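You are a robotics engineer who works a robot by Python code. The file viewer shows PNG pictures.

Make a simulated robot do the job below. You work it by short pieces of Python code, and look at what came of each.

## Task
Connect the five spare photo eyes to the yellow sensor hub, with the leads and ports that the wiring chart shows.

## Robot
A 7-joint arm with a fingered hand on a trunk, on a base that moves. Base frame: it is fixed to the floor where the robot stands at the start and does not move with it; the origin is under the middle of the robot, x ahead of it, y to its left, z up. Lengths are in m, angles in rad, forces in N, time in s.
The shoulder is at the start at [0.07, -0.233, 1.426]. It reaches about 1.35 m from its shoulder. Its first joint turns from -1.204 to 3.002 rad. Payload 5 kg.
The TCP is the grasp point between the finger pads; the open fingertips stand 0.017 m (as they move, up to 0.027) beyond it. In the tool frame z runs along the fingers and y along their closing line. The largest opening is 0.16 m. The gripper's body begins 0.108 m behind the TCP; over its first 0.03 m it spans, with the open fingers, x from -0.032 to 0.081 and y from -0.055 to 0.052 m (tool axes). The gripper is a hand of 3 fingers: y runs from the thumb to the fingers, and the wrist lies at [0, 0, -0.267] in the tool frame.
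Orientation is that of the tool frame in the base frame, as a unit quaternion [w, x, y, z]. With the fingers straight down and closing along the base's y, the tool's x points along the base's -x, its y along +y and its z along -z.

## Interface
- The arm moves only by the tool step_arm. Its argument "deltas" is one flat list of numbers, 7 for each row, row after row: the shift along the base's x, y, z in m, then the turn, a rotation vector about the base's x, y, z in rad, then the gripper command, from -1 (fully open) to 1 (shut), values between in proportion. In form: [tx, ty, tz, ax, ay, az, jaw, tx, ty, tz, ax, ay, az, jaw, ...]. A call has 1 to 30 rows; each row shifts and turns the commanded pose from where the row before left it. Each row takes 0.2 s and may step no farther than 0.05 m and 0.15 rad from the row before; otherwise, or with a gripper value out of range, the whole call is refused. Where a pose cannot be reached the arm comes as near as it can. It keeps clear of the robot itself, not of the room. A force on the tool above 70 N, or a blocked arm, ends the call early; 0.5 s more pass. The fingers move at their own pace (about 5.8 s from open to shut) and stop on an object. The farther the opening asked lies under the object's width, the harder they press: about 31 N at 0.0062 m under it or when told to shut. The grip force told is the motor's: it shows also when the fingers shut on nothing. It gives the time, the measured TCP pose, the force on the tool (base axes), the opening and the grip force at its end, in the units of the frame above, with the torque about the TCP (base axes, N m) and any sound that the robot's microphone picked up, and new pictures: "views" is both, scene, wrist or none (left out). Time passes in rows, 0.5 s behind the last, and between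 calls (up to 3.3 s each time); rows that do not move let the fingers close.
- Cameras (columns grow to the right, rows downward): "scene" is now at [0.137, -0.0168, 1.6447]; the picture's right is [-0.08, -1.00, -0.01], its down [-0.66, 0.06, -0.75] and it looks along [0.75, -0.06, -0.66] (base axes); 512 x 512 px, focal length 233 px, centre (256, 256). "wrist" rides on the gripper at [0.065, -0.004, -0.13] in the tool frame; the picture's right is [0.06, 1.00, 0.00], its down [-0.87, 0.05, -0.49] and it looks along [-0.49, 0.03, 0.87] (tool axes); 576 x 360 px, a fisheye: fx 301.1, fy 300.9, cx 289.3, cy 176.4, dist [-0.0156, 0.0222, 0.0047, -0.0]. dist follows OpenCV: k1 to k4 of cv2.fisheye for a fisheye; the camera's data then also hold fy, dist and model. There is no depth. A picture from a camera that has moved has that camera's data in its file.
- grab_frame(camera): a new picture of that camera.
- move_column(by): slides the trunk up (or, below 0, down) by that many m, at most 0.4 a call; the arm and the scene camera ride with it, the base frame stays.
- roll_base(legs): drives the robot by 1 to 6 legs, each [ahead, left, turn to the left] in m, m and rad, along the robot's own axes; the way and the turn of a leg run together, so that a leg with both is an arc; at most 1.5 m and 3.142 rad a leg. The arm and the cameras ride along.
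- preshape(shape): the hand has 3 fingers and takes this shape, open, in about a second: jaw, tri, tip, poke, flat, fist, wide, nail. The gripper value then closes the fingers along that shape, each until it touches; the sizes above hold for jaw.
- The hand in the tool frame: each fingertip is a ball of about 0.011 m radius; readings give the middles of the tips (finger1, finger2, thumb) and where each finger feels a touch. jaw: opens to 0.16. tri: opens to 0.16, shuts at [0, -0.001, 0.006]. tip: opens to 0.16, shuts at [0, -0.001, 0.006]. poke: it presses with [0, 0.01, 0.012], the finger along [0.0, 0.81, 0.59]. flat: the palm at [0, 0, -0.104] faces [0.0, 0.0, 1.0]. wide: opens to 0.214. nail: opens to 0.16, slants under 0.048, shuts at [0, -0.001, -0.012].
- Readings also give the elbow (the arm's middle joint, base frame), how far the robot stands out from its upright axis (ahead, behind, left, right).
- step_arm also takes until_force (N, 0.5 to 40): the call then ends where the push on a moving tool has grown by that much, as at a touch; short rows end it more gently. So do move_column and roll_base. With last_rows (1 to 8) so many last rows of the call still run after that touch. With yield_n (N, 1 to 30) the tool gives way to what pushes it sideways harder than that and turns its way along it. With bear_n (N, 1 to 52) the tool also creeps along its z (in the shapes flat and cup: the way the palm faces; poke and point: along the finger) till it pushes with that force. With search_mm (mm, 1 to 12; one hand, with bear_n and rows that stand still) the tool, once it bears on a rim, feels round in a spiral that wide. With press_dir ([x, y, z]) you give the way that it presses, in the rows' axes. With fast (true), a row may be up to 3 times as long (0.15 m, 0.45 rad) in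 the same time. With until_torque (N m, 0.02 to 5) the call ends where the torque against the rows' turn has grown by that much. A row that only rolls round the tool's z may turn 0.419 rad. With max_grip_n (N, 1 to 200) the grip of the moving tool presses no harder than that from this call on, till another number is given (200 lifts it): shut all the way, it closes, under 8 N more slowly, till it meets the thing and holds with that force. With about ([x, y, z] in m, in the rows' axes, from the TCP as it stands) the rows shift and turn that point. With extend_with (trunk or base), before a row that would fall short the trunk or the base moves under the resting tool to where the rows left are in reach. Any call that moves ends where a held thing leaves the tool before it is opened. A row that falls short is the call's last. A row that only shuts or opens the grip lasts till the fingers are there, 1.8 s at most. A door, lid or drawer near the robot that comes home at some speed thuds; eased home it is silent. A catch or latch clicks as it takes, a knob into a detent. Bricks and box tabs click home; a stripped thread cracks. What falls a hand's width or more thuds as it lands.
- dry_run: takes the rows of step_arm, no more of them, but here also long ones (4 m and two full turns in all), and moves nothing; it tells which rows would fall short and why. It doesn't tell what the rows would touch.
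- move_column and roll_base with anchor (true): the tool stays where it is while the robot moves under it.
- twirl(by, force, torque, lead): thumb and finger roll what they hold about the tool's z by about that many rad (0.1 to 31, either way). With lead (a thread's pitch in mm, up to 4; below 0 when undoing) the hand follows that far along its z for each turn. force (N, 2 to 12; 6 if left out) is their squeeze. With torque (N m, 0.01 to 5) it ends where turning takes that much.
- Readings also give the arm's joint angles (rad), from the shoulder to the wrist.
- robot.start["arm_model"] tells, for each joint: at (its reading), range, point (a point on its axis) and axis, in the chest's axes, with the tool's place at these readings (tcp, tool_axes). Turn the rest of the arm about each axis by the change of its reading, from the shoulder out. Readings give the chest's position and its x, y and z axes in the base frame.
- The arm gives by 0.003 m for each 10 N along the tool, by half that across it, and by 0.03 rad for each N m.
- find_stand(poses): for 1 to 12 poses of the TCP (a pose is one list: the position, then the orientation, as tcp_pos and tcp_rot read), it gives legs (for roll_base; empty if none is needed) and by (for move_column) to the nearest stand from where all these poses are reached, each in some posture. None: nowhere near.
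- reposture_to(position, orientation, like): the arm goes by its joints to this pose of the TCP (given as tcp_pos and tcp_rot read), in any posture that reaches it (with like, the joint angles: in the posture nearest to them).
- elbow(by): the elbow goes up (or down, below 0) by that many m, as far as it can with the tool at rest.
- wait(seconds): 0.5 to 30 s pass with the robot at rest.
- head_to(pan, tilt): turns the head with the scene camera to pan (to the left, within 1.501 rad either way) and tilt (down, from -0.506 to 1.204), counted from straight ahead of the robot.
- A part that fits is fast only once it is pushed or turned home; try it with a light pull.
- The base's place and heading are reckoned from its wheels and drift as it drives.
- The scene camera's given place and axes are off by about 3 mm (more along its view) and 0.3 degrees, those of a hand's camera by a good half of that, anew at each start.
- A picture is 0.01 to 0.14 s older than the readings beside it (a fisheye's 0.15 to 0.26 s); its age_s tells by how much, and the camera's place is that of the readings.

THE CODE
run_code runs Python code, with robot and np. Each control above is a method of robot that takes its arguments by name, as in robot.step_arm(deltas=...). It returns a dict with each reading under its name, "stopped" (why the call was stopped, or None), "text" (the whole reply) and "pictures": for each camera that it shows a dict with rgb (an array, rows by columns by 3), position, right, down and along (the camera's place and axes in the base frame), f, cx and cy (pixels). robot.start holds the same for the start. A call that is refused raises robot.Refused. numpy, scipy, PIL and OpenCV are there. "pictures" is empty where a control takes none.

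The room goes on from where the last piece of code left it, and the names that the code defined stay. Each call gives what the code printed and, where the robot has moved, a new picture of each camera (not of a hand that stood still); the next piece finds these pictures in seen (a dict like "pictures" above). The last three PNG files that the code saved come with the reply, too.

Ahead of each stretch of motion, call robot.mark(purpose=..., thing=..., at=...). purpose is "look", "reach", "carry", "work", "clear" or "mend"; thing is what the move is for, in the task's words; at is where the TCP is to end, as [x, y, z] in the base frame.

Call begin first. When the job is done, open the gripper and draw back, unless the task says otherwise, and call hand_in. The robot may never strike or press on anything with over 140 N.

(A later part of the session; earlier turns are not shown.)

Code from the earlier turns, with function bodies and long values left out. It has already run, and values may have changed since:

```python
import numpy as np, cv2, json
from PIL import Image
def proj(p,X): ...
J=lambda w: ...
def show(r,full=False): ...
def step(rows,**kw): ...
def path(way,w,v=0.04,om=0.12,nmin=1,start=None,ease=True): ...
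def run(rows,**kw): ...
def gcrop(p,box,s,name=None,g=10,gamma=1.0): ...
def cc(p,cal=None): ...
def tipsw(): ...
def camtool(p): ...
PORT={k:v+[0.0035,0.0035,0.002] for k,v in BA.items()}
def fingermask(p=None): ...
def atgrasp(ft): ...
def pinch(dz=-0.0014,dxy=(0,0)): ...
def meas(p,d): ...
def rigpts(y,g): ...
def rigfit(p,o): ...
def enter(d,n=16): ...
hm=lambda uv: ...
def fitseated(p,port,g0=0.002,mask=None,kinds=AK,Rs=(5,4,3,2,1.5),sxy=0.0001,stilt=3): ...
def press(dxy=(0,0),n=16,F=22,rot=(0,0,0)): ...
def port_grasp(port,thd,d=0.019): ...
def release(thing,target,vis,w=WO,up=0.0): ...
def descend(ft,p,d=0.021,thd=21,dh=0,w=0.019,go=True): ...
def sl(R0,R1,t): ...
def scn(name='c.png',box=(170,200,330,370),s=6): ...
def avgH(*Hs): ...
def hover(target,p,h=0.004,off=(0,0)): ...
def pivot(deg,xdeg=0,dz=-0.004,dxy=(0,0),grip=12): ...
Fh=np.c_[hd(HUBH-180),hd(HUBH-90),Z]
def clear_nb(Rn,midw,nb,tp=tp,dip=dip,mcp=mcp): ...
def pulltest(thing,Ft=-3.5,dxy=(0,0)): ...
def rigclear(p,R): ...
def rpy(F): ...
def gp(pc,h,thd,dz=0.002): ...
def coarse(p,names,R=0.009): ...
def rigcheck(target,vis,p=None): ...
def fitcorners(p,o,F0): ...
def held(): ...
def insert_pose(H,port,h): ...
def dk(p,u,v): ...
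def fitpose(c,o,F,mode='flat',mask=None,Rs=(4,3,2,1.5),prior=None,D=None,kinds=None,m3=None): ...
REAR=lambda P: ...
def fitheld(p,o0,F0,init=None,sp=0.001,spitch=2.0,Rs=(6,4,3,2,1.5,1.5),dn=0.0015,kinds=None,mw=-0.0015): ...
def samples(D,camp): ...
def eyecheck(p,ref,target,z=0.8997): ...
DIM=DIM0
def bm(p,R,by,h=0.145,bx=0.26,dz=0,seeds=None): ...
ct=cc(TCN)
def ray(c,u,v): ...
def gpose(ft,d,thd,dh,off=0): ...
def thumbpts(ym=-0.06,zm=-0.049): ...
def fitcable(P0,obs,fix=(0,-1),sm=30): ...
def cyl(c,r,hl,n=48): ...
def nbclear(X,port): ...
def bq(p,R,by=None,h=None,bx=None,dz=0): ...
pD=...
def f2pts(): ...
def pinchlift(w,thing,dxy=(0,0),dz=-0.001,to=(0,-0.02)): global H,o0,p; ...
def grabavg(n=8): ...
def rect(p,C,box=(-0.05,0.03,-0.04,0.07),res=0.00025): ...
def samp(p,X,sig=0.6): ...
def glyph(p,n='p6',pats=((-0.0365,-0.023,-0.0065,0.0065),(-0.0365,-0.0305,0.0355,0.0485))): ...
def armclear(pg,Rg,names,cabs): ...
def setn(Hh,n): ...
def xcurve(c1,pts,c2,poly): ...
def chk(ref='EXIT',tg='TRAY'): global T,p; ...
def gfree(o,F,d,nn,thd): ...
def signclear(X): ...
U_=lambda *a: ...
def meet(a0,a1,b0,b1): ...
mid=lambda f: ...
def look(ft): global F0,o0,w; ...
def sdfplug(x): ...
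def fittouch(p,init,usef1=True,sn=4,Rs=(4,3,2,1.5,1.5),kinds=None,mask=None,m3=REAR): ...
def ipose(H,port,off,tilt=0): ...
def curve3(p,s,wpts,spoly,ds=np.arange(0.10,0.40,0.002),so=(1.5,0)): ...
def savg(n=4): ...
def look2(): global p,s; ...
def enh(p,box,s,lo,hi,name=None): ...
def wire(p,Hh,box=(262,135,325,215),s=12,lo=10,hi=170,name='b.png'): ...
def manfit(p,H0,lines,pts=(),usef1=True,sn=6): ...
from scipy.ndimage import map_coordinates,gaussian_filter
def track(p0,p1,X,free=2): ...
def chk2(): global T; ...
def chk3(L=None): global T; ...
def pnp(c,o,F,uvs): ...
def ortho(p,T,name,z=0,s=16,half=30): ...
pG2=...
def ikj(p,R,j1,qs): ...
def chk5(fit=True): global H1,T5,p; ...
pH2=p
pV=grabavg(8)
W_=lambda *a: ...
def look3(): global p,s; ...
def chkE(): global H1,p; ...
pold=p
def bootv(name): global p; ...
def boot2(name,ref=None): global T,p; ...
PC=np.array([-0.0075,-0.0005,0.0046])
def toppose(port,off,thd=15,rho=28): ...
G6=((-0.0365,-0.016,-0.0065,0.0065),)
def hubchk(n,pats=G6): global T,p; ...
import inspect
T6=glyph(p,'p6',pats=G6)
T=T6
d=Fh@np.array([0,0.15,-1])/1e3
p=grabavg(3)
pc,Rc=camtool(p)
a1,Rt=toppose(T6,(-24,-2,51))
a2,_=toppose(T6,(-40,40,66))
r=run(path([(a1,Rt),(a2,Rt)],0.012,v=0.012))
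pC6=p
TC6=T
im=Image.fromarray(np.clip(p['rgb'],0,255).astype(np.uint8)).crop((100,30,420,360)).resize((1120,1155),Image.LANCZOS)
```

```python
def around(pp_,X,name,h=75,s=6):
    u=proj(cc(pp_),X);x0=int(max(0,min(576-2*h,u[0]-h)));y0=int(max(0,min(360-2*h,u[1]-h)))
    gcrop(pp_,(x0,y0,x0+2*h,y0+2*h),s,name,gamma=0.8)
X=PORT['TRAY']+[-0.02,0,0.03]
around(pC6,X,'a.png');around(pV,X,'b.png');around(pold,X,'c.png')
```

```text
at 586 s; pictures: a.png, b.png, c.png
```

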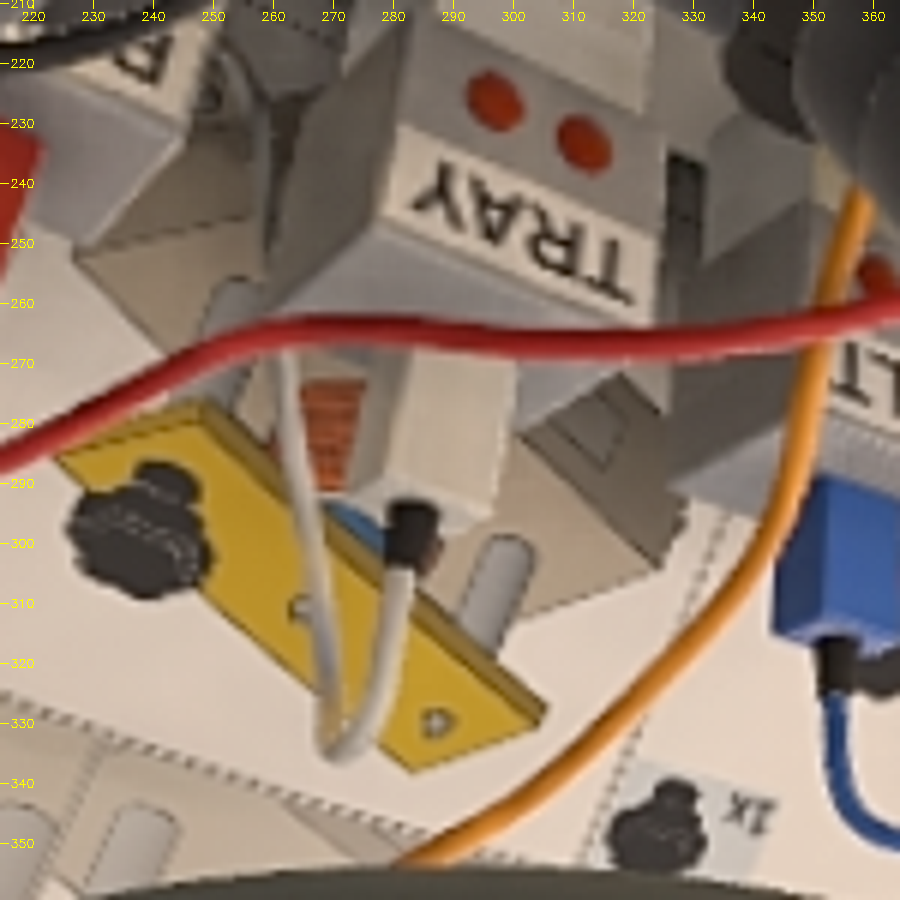

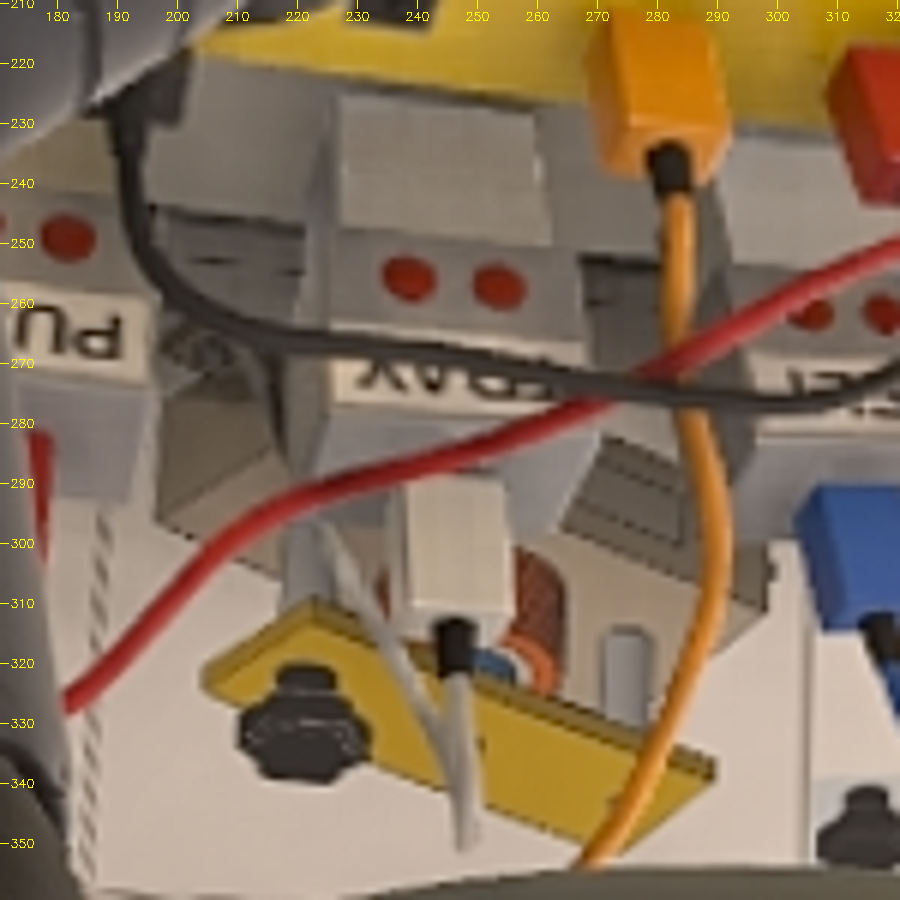

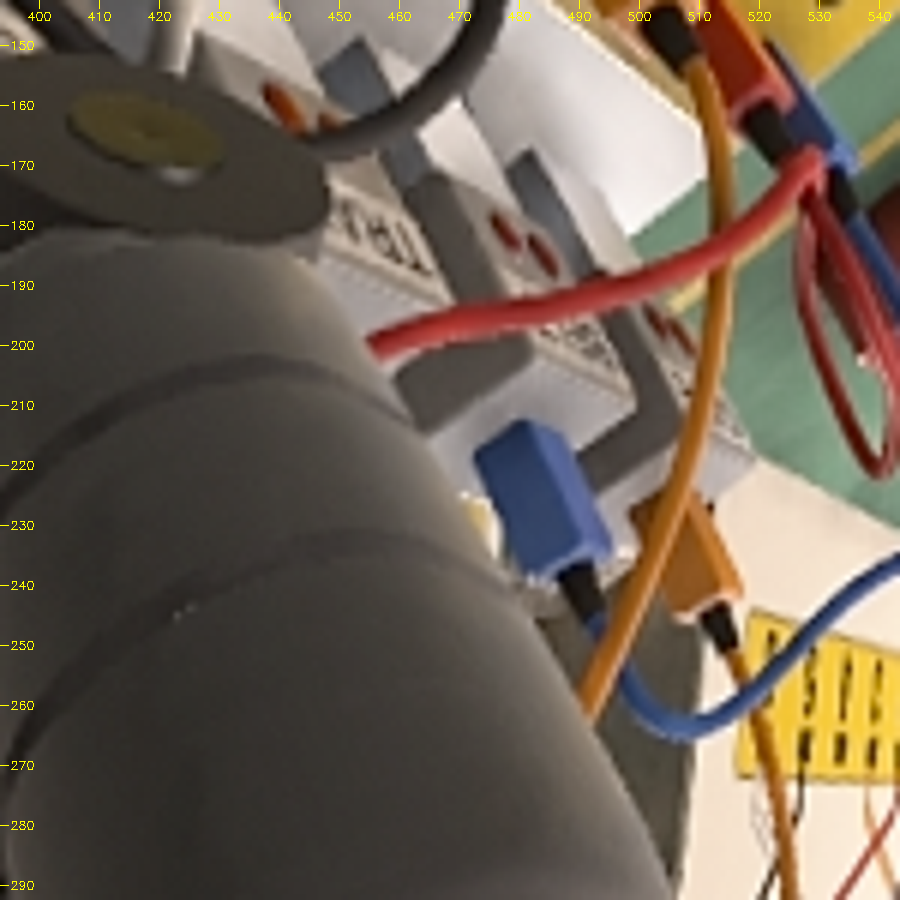

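```python
TL=PORT['TRAY']+np.array([-0.001,0.0025,0.0003])
redC=[(220,284),(235,276),(250,267),(265,264),(285,265),(305,267),(325,266),(345,264),(362,261)]
redV=[(170,337),(182,327),(195,314),(207,301),(220,293),(240,287),(260,281),(280,271),(300,260),(320,251),(335,246)]
print('red C vs V');curve3(pC6,cc(pV),redC,redV,so=(0,0))
redO=[(440,205),(455,200),(470,196),(490,192),(505,187),(520,179),(529,170)]
print('red C vs old');curve3(pC6,cc(pold),redC,redO,so=(0,0))
orC=[(357,243),(352,260),(348,280),(343,300),(330,316),(315,330),(298,344),(284,353)]
orV=[(283,242),(283,260),(285,278),(289,293),(289,307),(283,327),(276,343),(269,354),(258,368)]
orO=[(511,153),(514,170),(513,195),(509,215),(500,240),(492,260),(484,280)]
print('or C vs V');curve3(pC6,cc(pV),orC,orV,so=(0,0))
print('or C vs old');curve3(pC6,cc(pold),orC,orO,so=(0,0))
print(DIM)
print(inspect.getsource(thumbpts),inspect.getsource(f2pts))
Image.fromarray(np.clip(pG2['rgb'],0,255).astype(np.uint8)).resize((1440,900),Image.LANCZOS).save('g.png')
s_=savg() if len(inspect.signature(savg).parameters)==0 else savg(8)
gcrop(s_,(235,215,335,305),10,'s.png',gamma=0.7)
```

```text
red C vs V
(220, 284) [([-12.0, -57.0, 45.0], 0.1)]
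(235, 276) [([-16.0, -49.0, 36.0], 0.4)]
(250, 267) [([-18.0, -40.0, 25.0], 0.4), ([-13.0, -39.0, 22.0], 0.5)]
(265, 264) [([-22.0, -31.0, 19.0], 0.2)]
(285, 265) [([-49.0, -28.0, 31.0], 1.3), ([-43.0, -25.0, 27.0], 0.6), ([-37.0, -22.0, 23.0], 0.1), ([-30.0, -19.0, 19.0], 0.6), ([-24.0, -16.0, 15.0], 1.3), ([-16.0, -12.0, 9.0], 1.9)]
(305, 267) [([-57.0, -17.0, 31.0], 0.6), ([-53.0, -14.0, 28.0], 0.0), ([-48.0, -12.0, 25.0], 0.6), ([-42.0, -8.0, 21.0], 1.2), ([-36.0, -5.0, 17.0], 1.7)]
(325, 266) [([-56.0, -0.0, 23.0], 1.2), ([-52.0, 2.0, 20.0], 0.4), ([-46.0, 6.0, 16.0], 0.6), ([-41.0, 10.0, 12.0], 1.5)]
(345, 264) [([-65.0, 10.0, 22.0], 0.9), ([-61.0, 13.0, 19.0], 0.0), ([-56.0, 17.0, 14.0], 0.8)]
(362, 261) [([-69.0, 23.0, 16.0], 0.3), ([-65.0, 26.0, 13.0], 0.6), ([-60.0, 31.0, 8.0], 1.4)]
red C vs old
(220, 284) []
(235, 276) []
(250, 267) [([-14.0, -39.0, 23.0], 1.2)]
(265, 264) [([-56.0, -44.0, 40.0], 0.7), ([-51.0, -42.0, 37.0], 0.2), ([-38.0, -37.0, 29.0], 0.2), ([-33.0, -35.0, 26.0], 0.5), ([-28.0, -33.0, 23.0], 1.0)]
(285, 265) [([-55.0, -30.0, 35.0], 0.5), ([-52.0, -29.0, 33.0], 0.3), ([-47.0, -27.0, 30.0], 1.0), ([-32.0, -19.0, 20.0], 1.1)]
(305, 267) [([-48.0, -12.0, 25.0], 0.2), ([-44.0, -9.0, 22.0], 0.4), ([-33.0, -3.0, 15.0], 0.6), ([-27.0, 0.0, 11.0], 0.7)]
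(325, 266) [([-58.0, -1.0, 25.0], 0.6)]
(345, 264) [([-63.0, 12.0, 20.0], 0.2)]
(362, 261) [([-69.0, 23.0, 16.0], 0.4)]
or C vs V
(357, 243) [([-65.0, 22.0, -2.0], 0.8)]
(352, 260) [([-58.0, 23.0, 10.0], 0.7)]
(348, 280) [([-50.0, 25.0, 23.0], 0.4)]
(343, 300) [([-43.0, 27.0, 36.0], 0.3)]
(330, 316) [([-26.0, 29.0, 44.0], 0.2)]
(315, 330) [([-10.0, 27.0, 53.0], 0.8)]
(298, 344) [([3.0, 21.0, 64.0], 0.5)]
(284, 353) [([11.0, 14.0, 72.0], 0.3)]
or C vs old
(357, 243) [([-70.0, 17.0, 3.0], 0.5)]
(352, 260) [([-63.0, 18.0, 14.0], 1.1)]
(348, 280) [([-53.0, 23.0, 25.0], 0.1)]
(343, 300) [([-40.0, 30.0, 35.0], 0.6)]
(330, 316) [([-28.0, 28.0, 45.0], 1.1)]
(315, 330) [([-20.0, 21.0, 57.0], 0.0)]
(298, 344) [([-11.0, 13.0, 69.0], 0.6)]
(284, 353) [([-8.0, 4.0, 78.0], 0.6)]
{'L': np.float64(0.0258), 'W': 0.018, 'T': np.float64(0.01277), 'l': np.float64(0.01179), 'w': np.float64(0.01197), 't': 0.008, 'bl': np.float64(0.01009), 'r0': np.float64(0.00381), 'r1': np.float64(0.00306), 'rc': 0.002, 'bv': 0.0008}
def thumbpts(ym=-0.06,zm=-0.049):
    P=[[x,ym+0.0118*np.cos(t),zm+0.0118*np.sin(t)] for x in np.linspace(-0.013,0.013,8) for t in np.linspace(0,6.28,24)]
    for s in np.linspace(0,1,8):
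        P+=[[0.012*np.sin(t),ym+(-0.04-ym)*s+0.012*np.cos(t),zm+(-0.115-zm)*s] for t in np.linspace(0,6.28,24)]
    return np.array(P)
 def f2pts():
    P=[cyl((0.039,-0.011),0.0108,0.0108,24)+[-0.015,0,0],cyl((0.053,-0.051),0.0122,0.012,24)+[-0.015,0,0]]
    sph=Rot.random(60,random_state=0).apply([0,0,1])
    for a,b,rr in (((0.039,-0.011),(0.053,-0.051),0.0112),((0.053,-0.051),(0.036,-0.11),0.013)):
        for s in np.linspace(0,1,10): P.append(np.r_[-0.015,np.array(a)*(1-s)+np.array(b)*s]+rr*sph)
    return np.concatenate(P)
at 586 s; pictures: g.png, s.png
```

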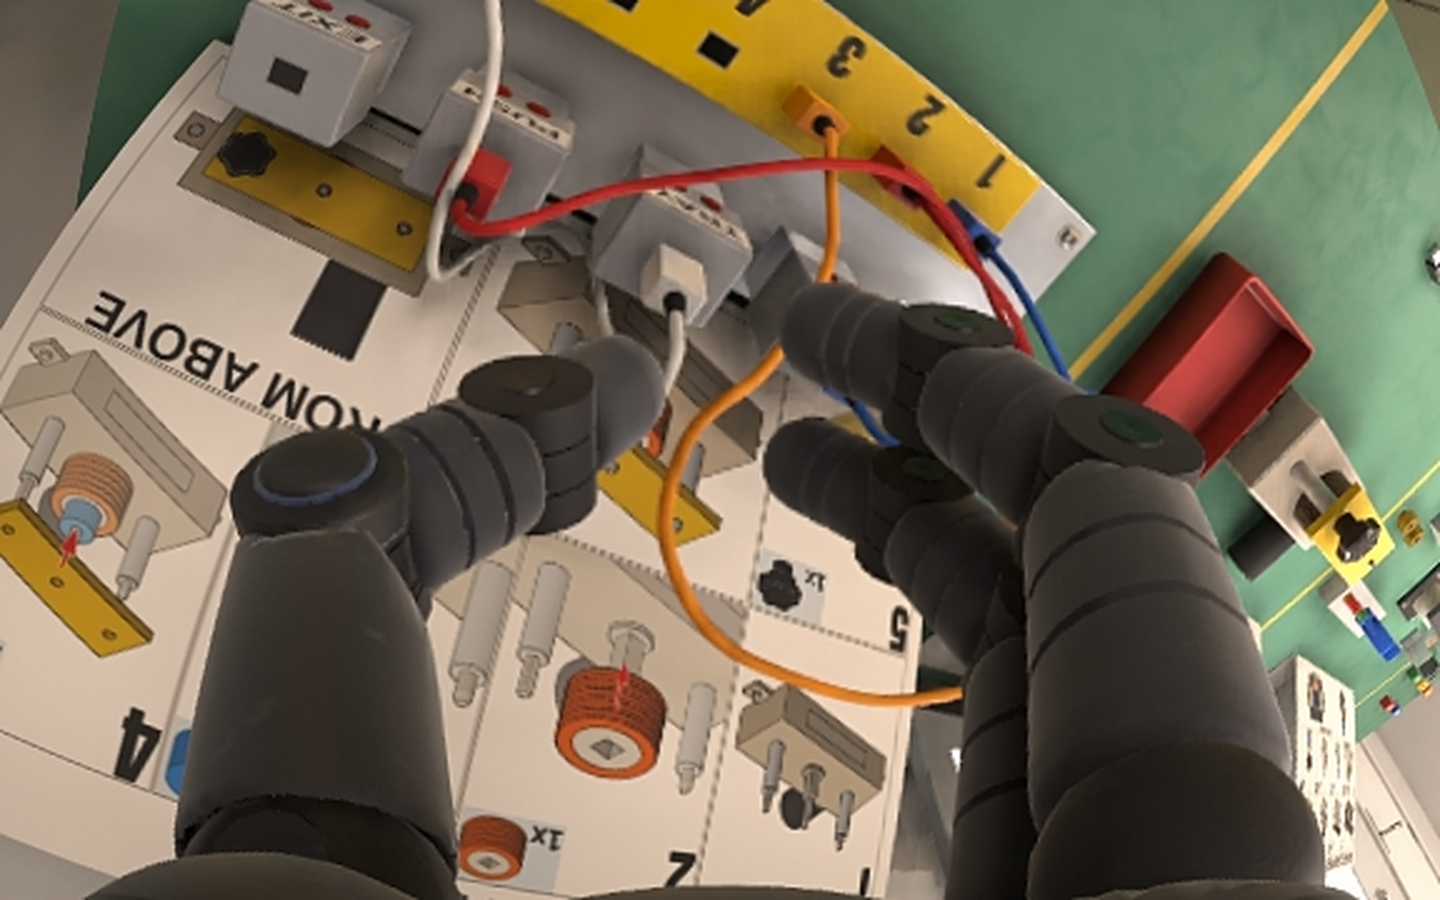

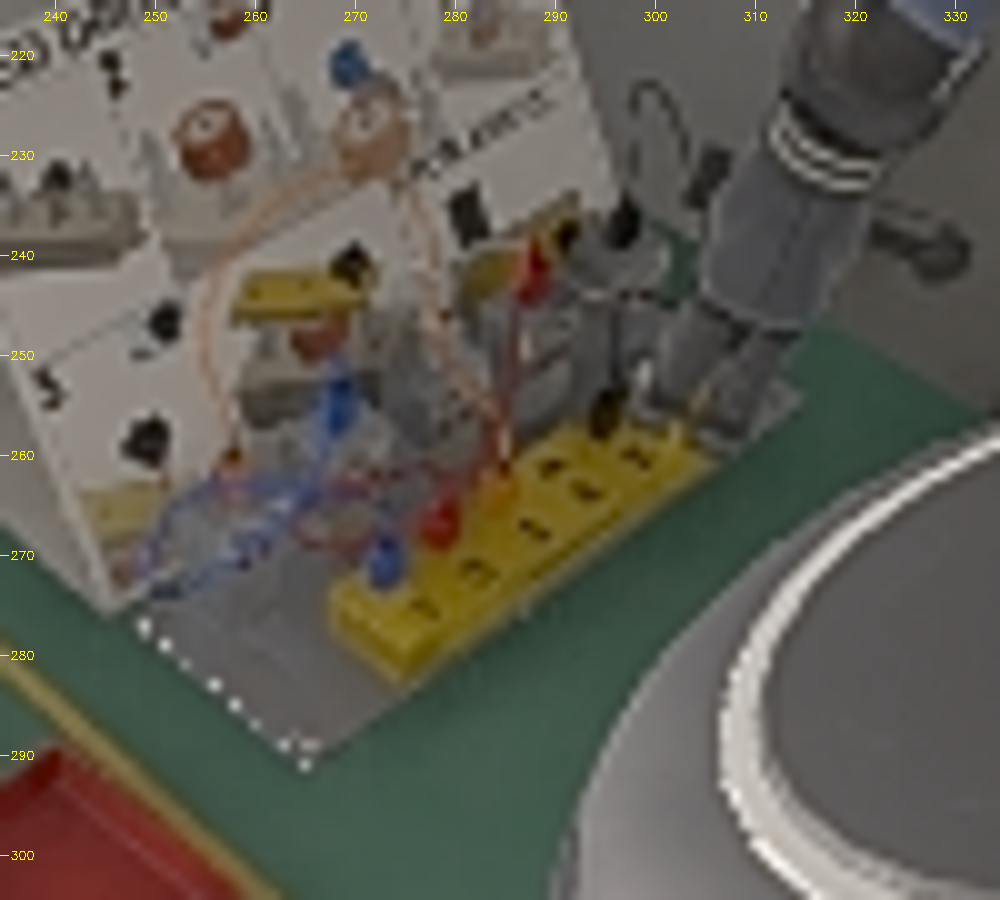

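```python
ims=[]
for nm,pp_ in (('pV',pV),('pD',pD),('pH2',pH2)):
    T6_=glyph(pp_,'p6',pats=G6);row=[]
    for n in ('p3','p2','p1'):
        Tn=T6_+PORT[n]-PORT['p6'];print(nm,n,end=' ')
        try: ft=fitseated(pp_,Tn,0.0,Rs=(3,2,1.5))
        except Exception as e: print(e)
        ortho(pp_,Tn,'/tmp/_o.jpg',s=8,half=30);row.append(np.array(Image.open('/tmp/_o.jpg')))
    ims.append(np.concatenate(row,1))
Image.fromarray(np.concatenate(ims,0)).save('o.png')
```

```text
glyph shift [-2.7   3.66 -0.21] 0.569
pV p3 gap mm 1.4 pinch off xy [-0.2 -0.2] roll,pitch,yaw [-4.7  0.4  1.1] rms 0.32 92
pV p2 gap mm 2.8 pinch off xy [-0.1  0.5] roll,pitch,yaw [ 2.9  0.4 -1.3] rms 0.39 94
pV p1 gap mm -0.9 pinch off xy [3.1 1.9] roll,pitch,yaw [-1.8 -8.4 -7. ] rms 0.59 79
glyph shift [-3.66  0.09  0.45] 0.002
pD p3 gap mm 0.9 pinch off xy [-0.1  0.2] roll,pitch,yaw [-2.7  0.6 -0.2] rms 0.42 93
pD p2 gap mm 1.3 pinch off xy [1.4 1.6] roll,pitch,yaw [ 7.  -3.7 -4. ] rms 0.48 96
pD p1 gap mm 1.3 pinch off xy [ 0.3 -0.5] roll,pitch,yaw [-1.3 -1.1  1.3] rms 0.32 85
glyph shift [-0.4   1.85  0.31] 0.01
pH2 p3 gap mm -0.0 pinch off xy [-1.  -1.4] roll,pitch,yaw [6.  2.9 3.7] rms 0.47 79
pH2 p2 gap mm 0.4 pinch off xy [0.4 0.1] roll,pitch,yaw [ 2.  -1.  -0.2] rms 0.34 84
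pH2 p1 gap mm 2.4 pinch off xy [-2.3 -1. ] roll,pitch,yaw [-2.3  5.6  3.3] rms 0.45 72
at 586 s; pictures: o.png
```

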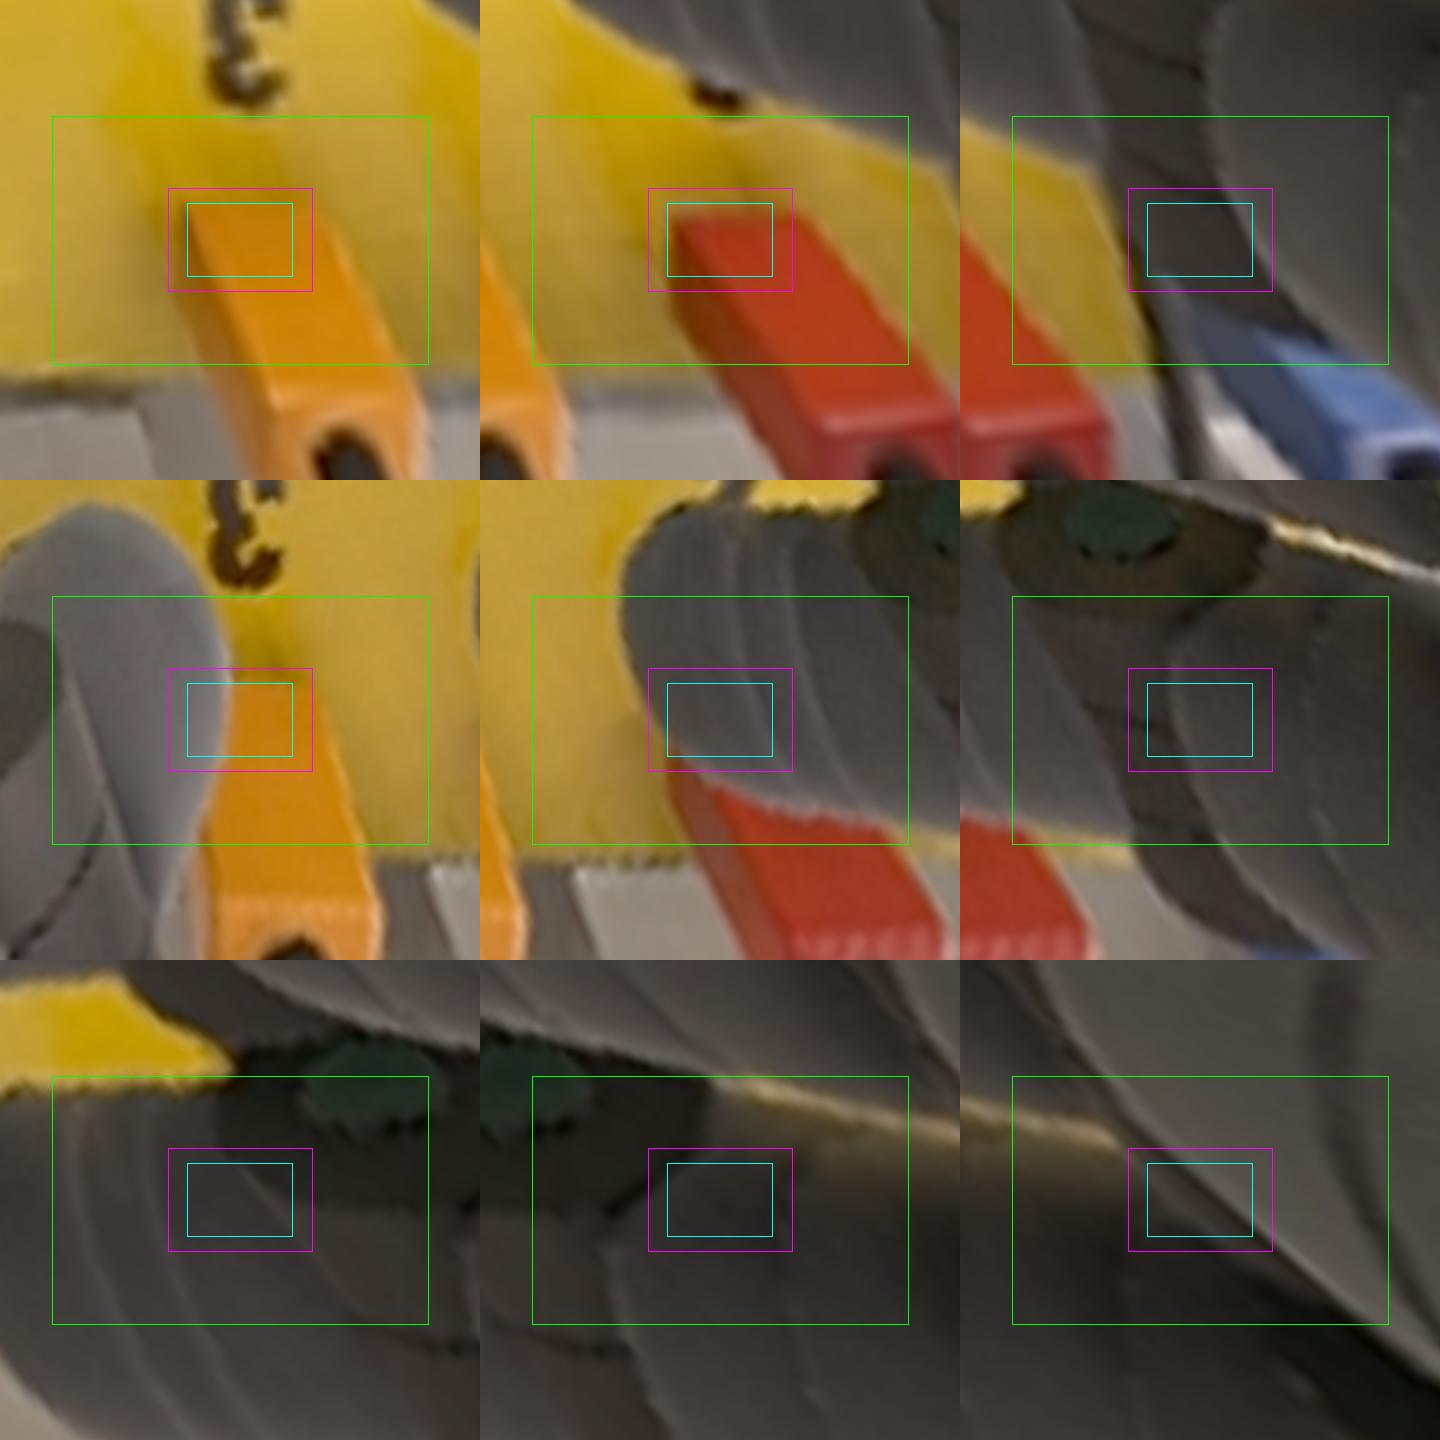

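```python
T2=TC6+PORT['p2']-PORT['p6']
base_=np.clip(pC6['rgb'],0,255).astype(np.uint8);outs=[]
for off,thd in (((-70,5,36),15),((-60,10,30),15),((-80,10,40),15),((-70,10,40),25)):
    a,Rt=toppose(T2,off,thd=thd);c=dict(ct)
    c['position']=a+Rt@ct['position']
    for k in ('right','down','along'): c[k]=Rt@ct[k]
    im=base_.copy()
    for n in ('p1','p2','p3','GATE','BELT','TRAY','PUSH'):
        Tn=T2+PORT[n]-PORT['p2']
        pts=np.array([proj(c,Tn+Fh@np.array(v)/1e3) for v in ((-6.4,-9,0),(-6.4,9,0),(-6.4,9,26),(-6.4,-9,26))]).astype(np.int32)
        cv2.polylines(im,[pts],True,(0,255,0),1)
        if n[0]=='p': cv2.circle(im,tuple(int(x) for x in proj(c,Tn+Fh@np.array([-20,0,0])/1e3)),3,(0,255,255),1)
    outs.append(im)
Image.fromarray(np.concatenate([np.concatenate(outs[:2],1),np.concatenate(outs[2:],1)],0)).save('o.png')
```

```text
at 586 s; pictures: o.png
```

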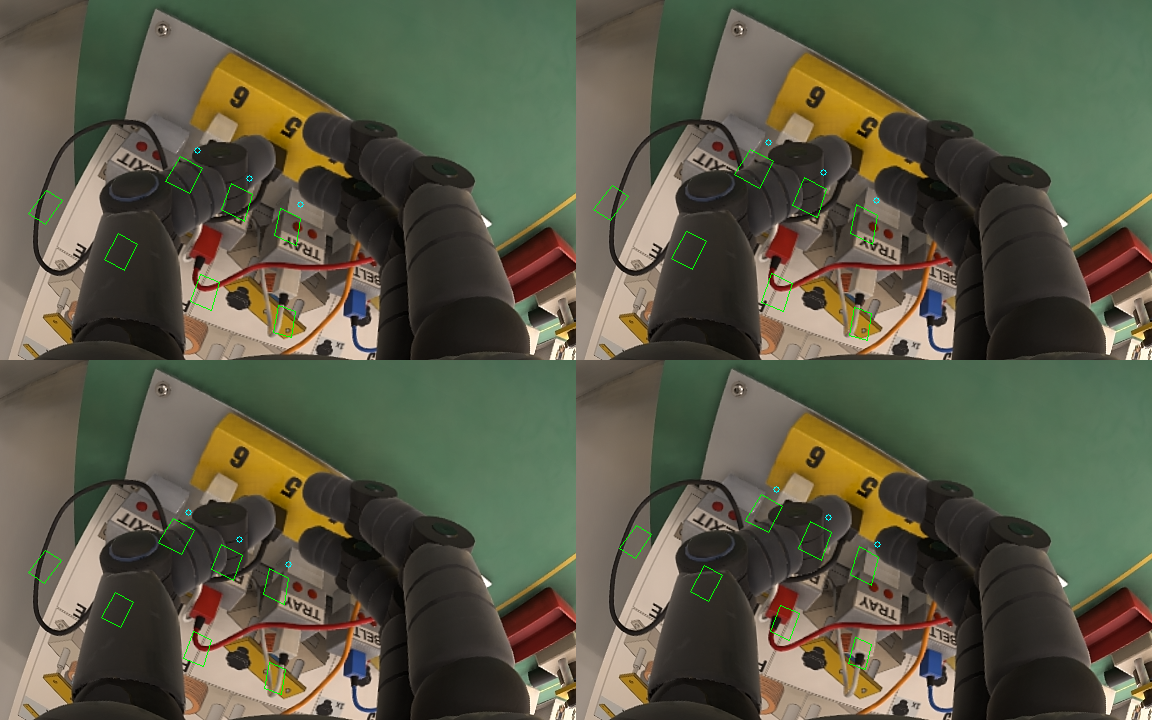

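```python
a,Rt=toppose(T2,(-72,-32,42))
robot.mark(purpose="look",thing="plugs in hub ports 1 to 3",at=[float(x) for x in a])
rows=path([(a,Rt)],0.055,v=0.016);print(len(rows))
r=run(rows);show(r)
p=grabavg(6);pN=p
Image.fromarray(np.clip(p['rgb'],0,255).astype(np.uint8)).crop((130,100,450,360)).resize((1280,1040),Image.LANCZOS).save('w.png')
row=[]
for n in ('p3','p2','p1'):
    Tn=T2+PORT[n]-PORT['p2'];print(n,end=' ')
    ft=fitseated(p,Tn,0.0,mask=fingermask(),Rs=(3,2,1.5))
    ortho(p,Tn,'/tmp/_o.jpg',s=8,half=30);row.append(np.array(Image.open('/tmp/_o.jpg')))
Image.fromarray(np.concatenate(row,1)).save('o.png')
```

```text
7
t: 587.7; stopped: None; tcp_pos: [0.7596, -0.4623, 0.9012]; tcp_rot: [0.125, -0.187, 0.974, -0.039]; wrist_force: [-0.3, 0.6, -0.3]; moment: [-0.04, -0.01, 0.02]; width: 0.0539; finger_force: 0.2; joint angles: [1.042, 1.784, -1.859, 1.758, -0.501, -0.087, -0.302]; elbow: [0.369, -0.4479, 1.561]; fingertips: [[0.0145, 0.0381, 0.0062], [-0.0152, 0.0387, 0.006], [0.0003, -0.0385, 0.0052]]; joints allow a turn about the tool's z of: [3.316, -2.793]
p3 gap mm 2.2 pinch off xy [-0.5 -0.7] roll,pitch,yaw [-1.5  1.3  1.1] rms 0.26 94
p2 gap mm 2.8 pinch off xy [0.2 0.6] roll,pitch,yaw [ 0.9 -0.1 -1.7] rms 0.51 96
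p1 gap mm 2.2 pinch off xy [ 0.1 -0.6] roll,pitch,yaw [1.8 0.3 0.9] rms 0.51 95
at 588 s; pictures: scene, wrist, w.png, o.png
```

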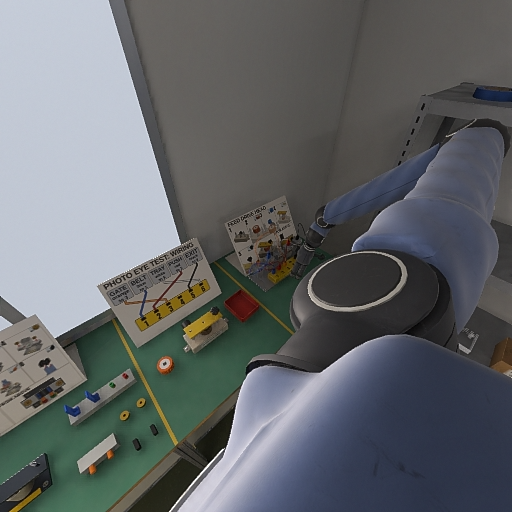

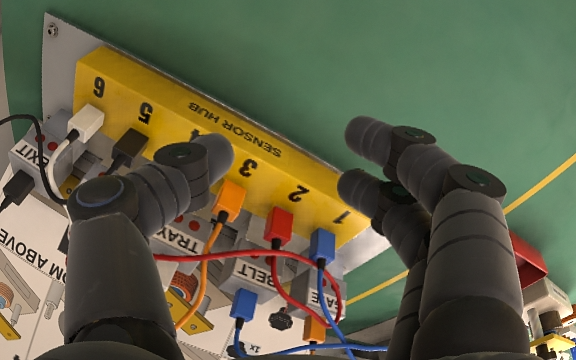

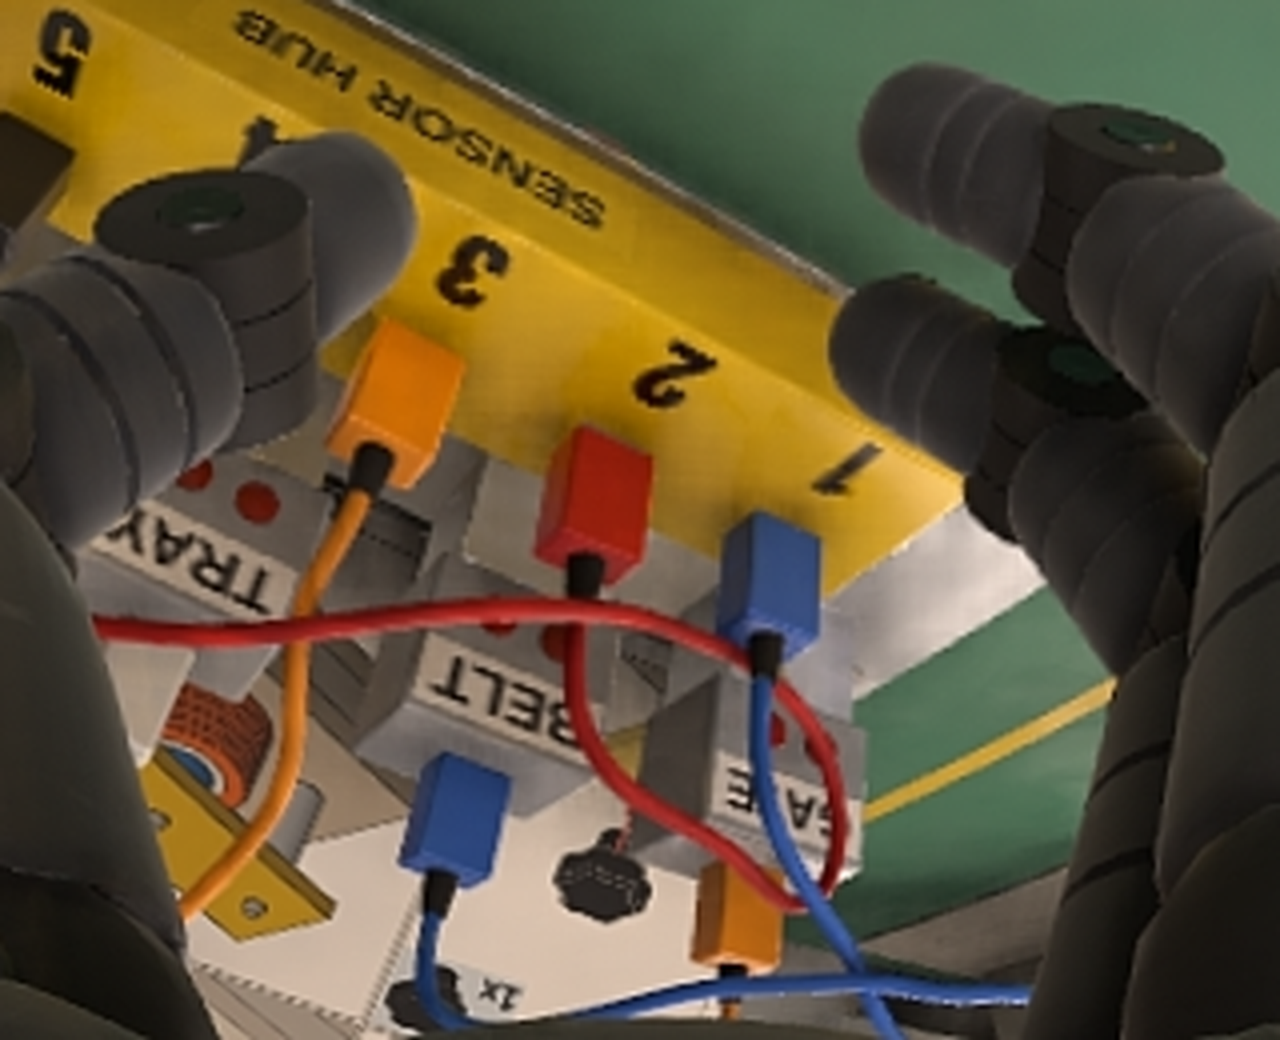

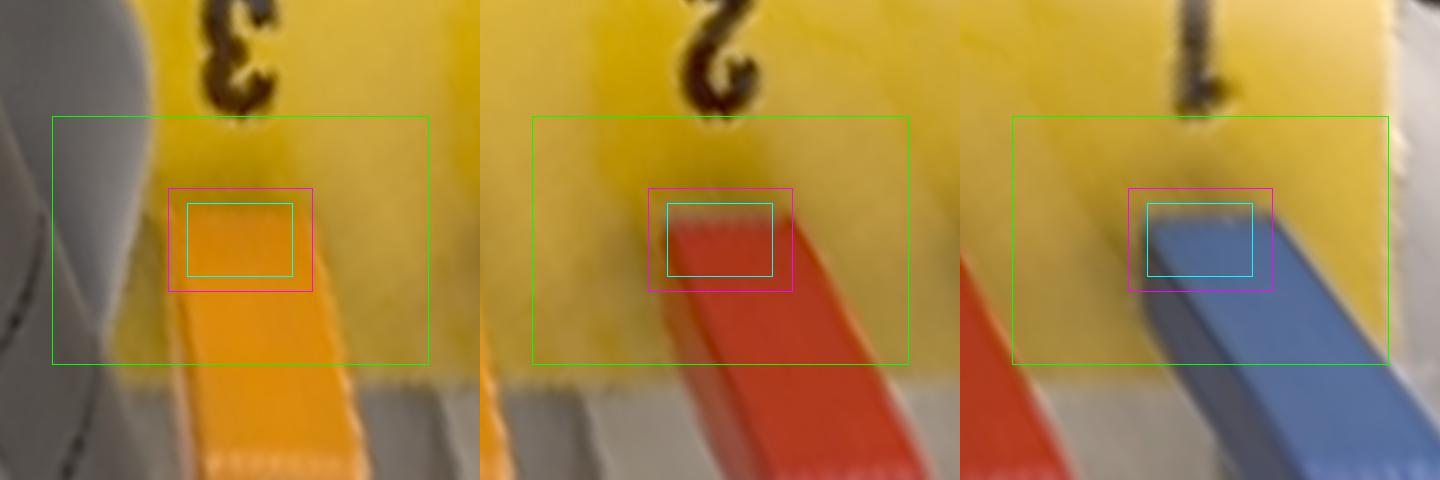

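```python
def ortho2(p,T,xr,yr,s=6,z=0):
    c=cc(p);xs=np.linspace(xr[0],xr[1],25);ys=np.linspace(yr[0],yr[1],80)
    g=np.array([[proj(c,T+Fh@np.array([x,y,z])/1e3) for y in ys] for x in xs])
    I,Jj=np.meshgrid(np.linspace(0,24,int((xr[1]-xr[0])*s),endpoint=False),np.linspace(0,79,int((yr[1]-yr[0])*s),endpoint=False),indexing='ij')
    mu=map_coordinates(g[...,0],[I,Jj],order=1).astype(np.float32);mv=map_coordinates(g[...,1],[I,Jj],order=1).astype(np.float32)
    return cv2.remap(np.array(p['rgb'],np.float32),mu,mv,cv2.INTER_CUBIC)
O=ortho2(pN,TC6,(-40,40),(-30,240),s=6)
im=(255*(np.clip(O,0,255)/255)**0.7).astype(np.uint8).copy()
for x in (-4.5,): cv2.line(im,(0,int((x+40)*6)),(1620,int((x+40)*6)),(0,255,255),1)
Image.fromarray(im).save('o.png')
import matplotlib
```

```text
Traceback (most recent call last):
  File "code305", line 12, in <module>
    import matplotlib
ModuleNotFoundError: No module named 'matplotlib'
at 588 s; pictures: o.png
```

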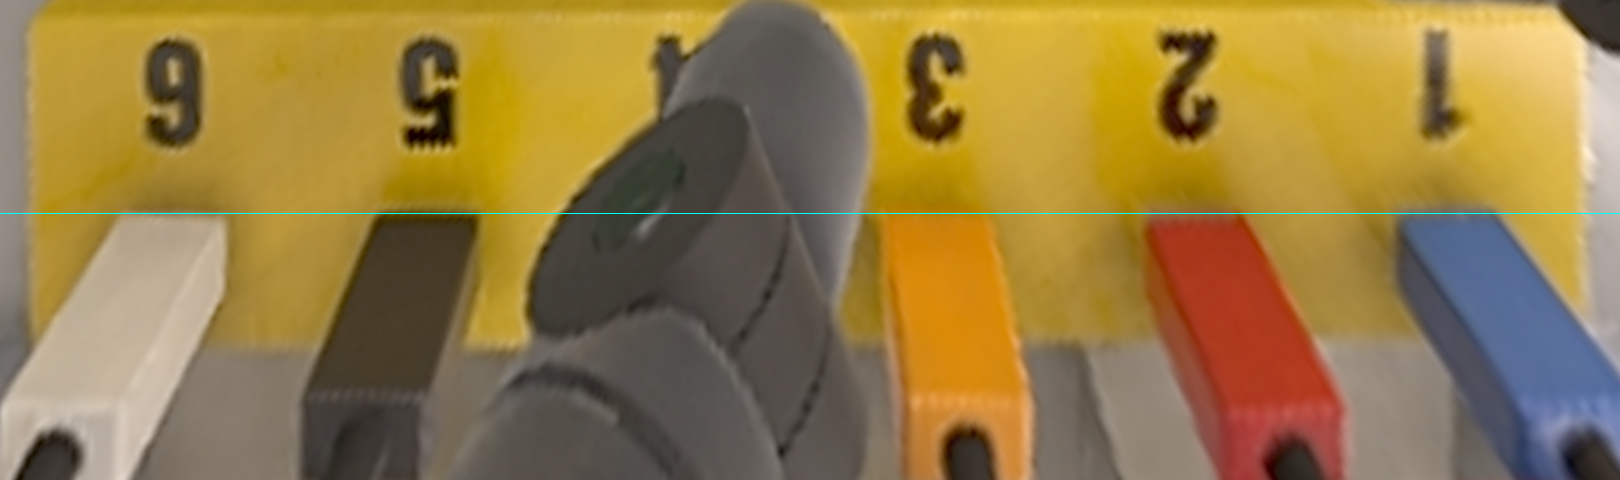

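```python
def edge(prof,xs,a,b):
    m=(xs>=a)&(xs<=b);v=prof[m];x=xs[m];lo=v[:4].mean(0);hi=v[-4:].mean(0);t=(v-lo)@(hi-lo)/((hi-lo)@(hi-lo));i=np.argmax(t>0.5)
    return x[i-1]+(0.5-t[i-1])/(t[i]-t[i-1])*(x[i]-x[i-1])
xs=np.arange(O.shape[0])/6-40
for n,k in (('p6',0),('p5',1),('p3',3),('p2',4),('p1',5)):
    j=int((30+42*k)*6)
    prof=O[:,j-20:j+20].mean(1);chrom=prof/prof.sum(1,keepdims=True)
    e=edge(prof,xs,-7,0.5);e2=edge(chrom,xs,-7.5,1.5)
    dg=O[:,j-25:j+25,0].min(1)[:,None];d_=edge(dg,xs,-18,-12.5)
    print(n,'edge',round(e,2),round(e2,2),'digit',round(d_,2),'diff',round(e-d_,2),round(e2-d_,2))
```

```text
p6 edge -4.07 -4.58 digit -15.61 diff 11.54 11.03
p5 edge -4.84 -2.79 digit -15.55 diff 10.71 12.76
p3 edge -4.4 -5.25 digit -16.3 diff 11.9 11.05
p2 edge -3.82 -3.62 digit -16.56 diff 12.74 12.95
p1 edge -4.66 -4.72 digit -16.87 diff 12.2 12.15
at 588 s; pictures: none, as the robot has not moved
```

```python
T2N=T2+Fh@np.array([1.9,-0.3,0])/1e3
around(pN,T2N+[0.01,0.01,0.04],'a.png',h=70,s=6);around(pV,T2N+[0.01,0.01,0.04],'b.png',h=70,s=6);around(pG2,T2N+[0.01,0.01,0.04],'c.png',h=60,s=7)
```

```text
at 588 s; pictures: a.png, b.png, c.png
```

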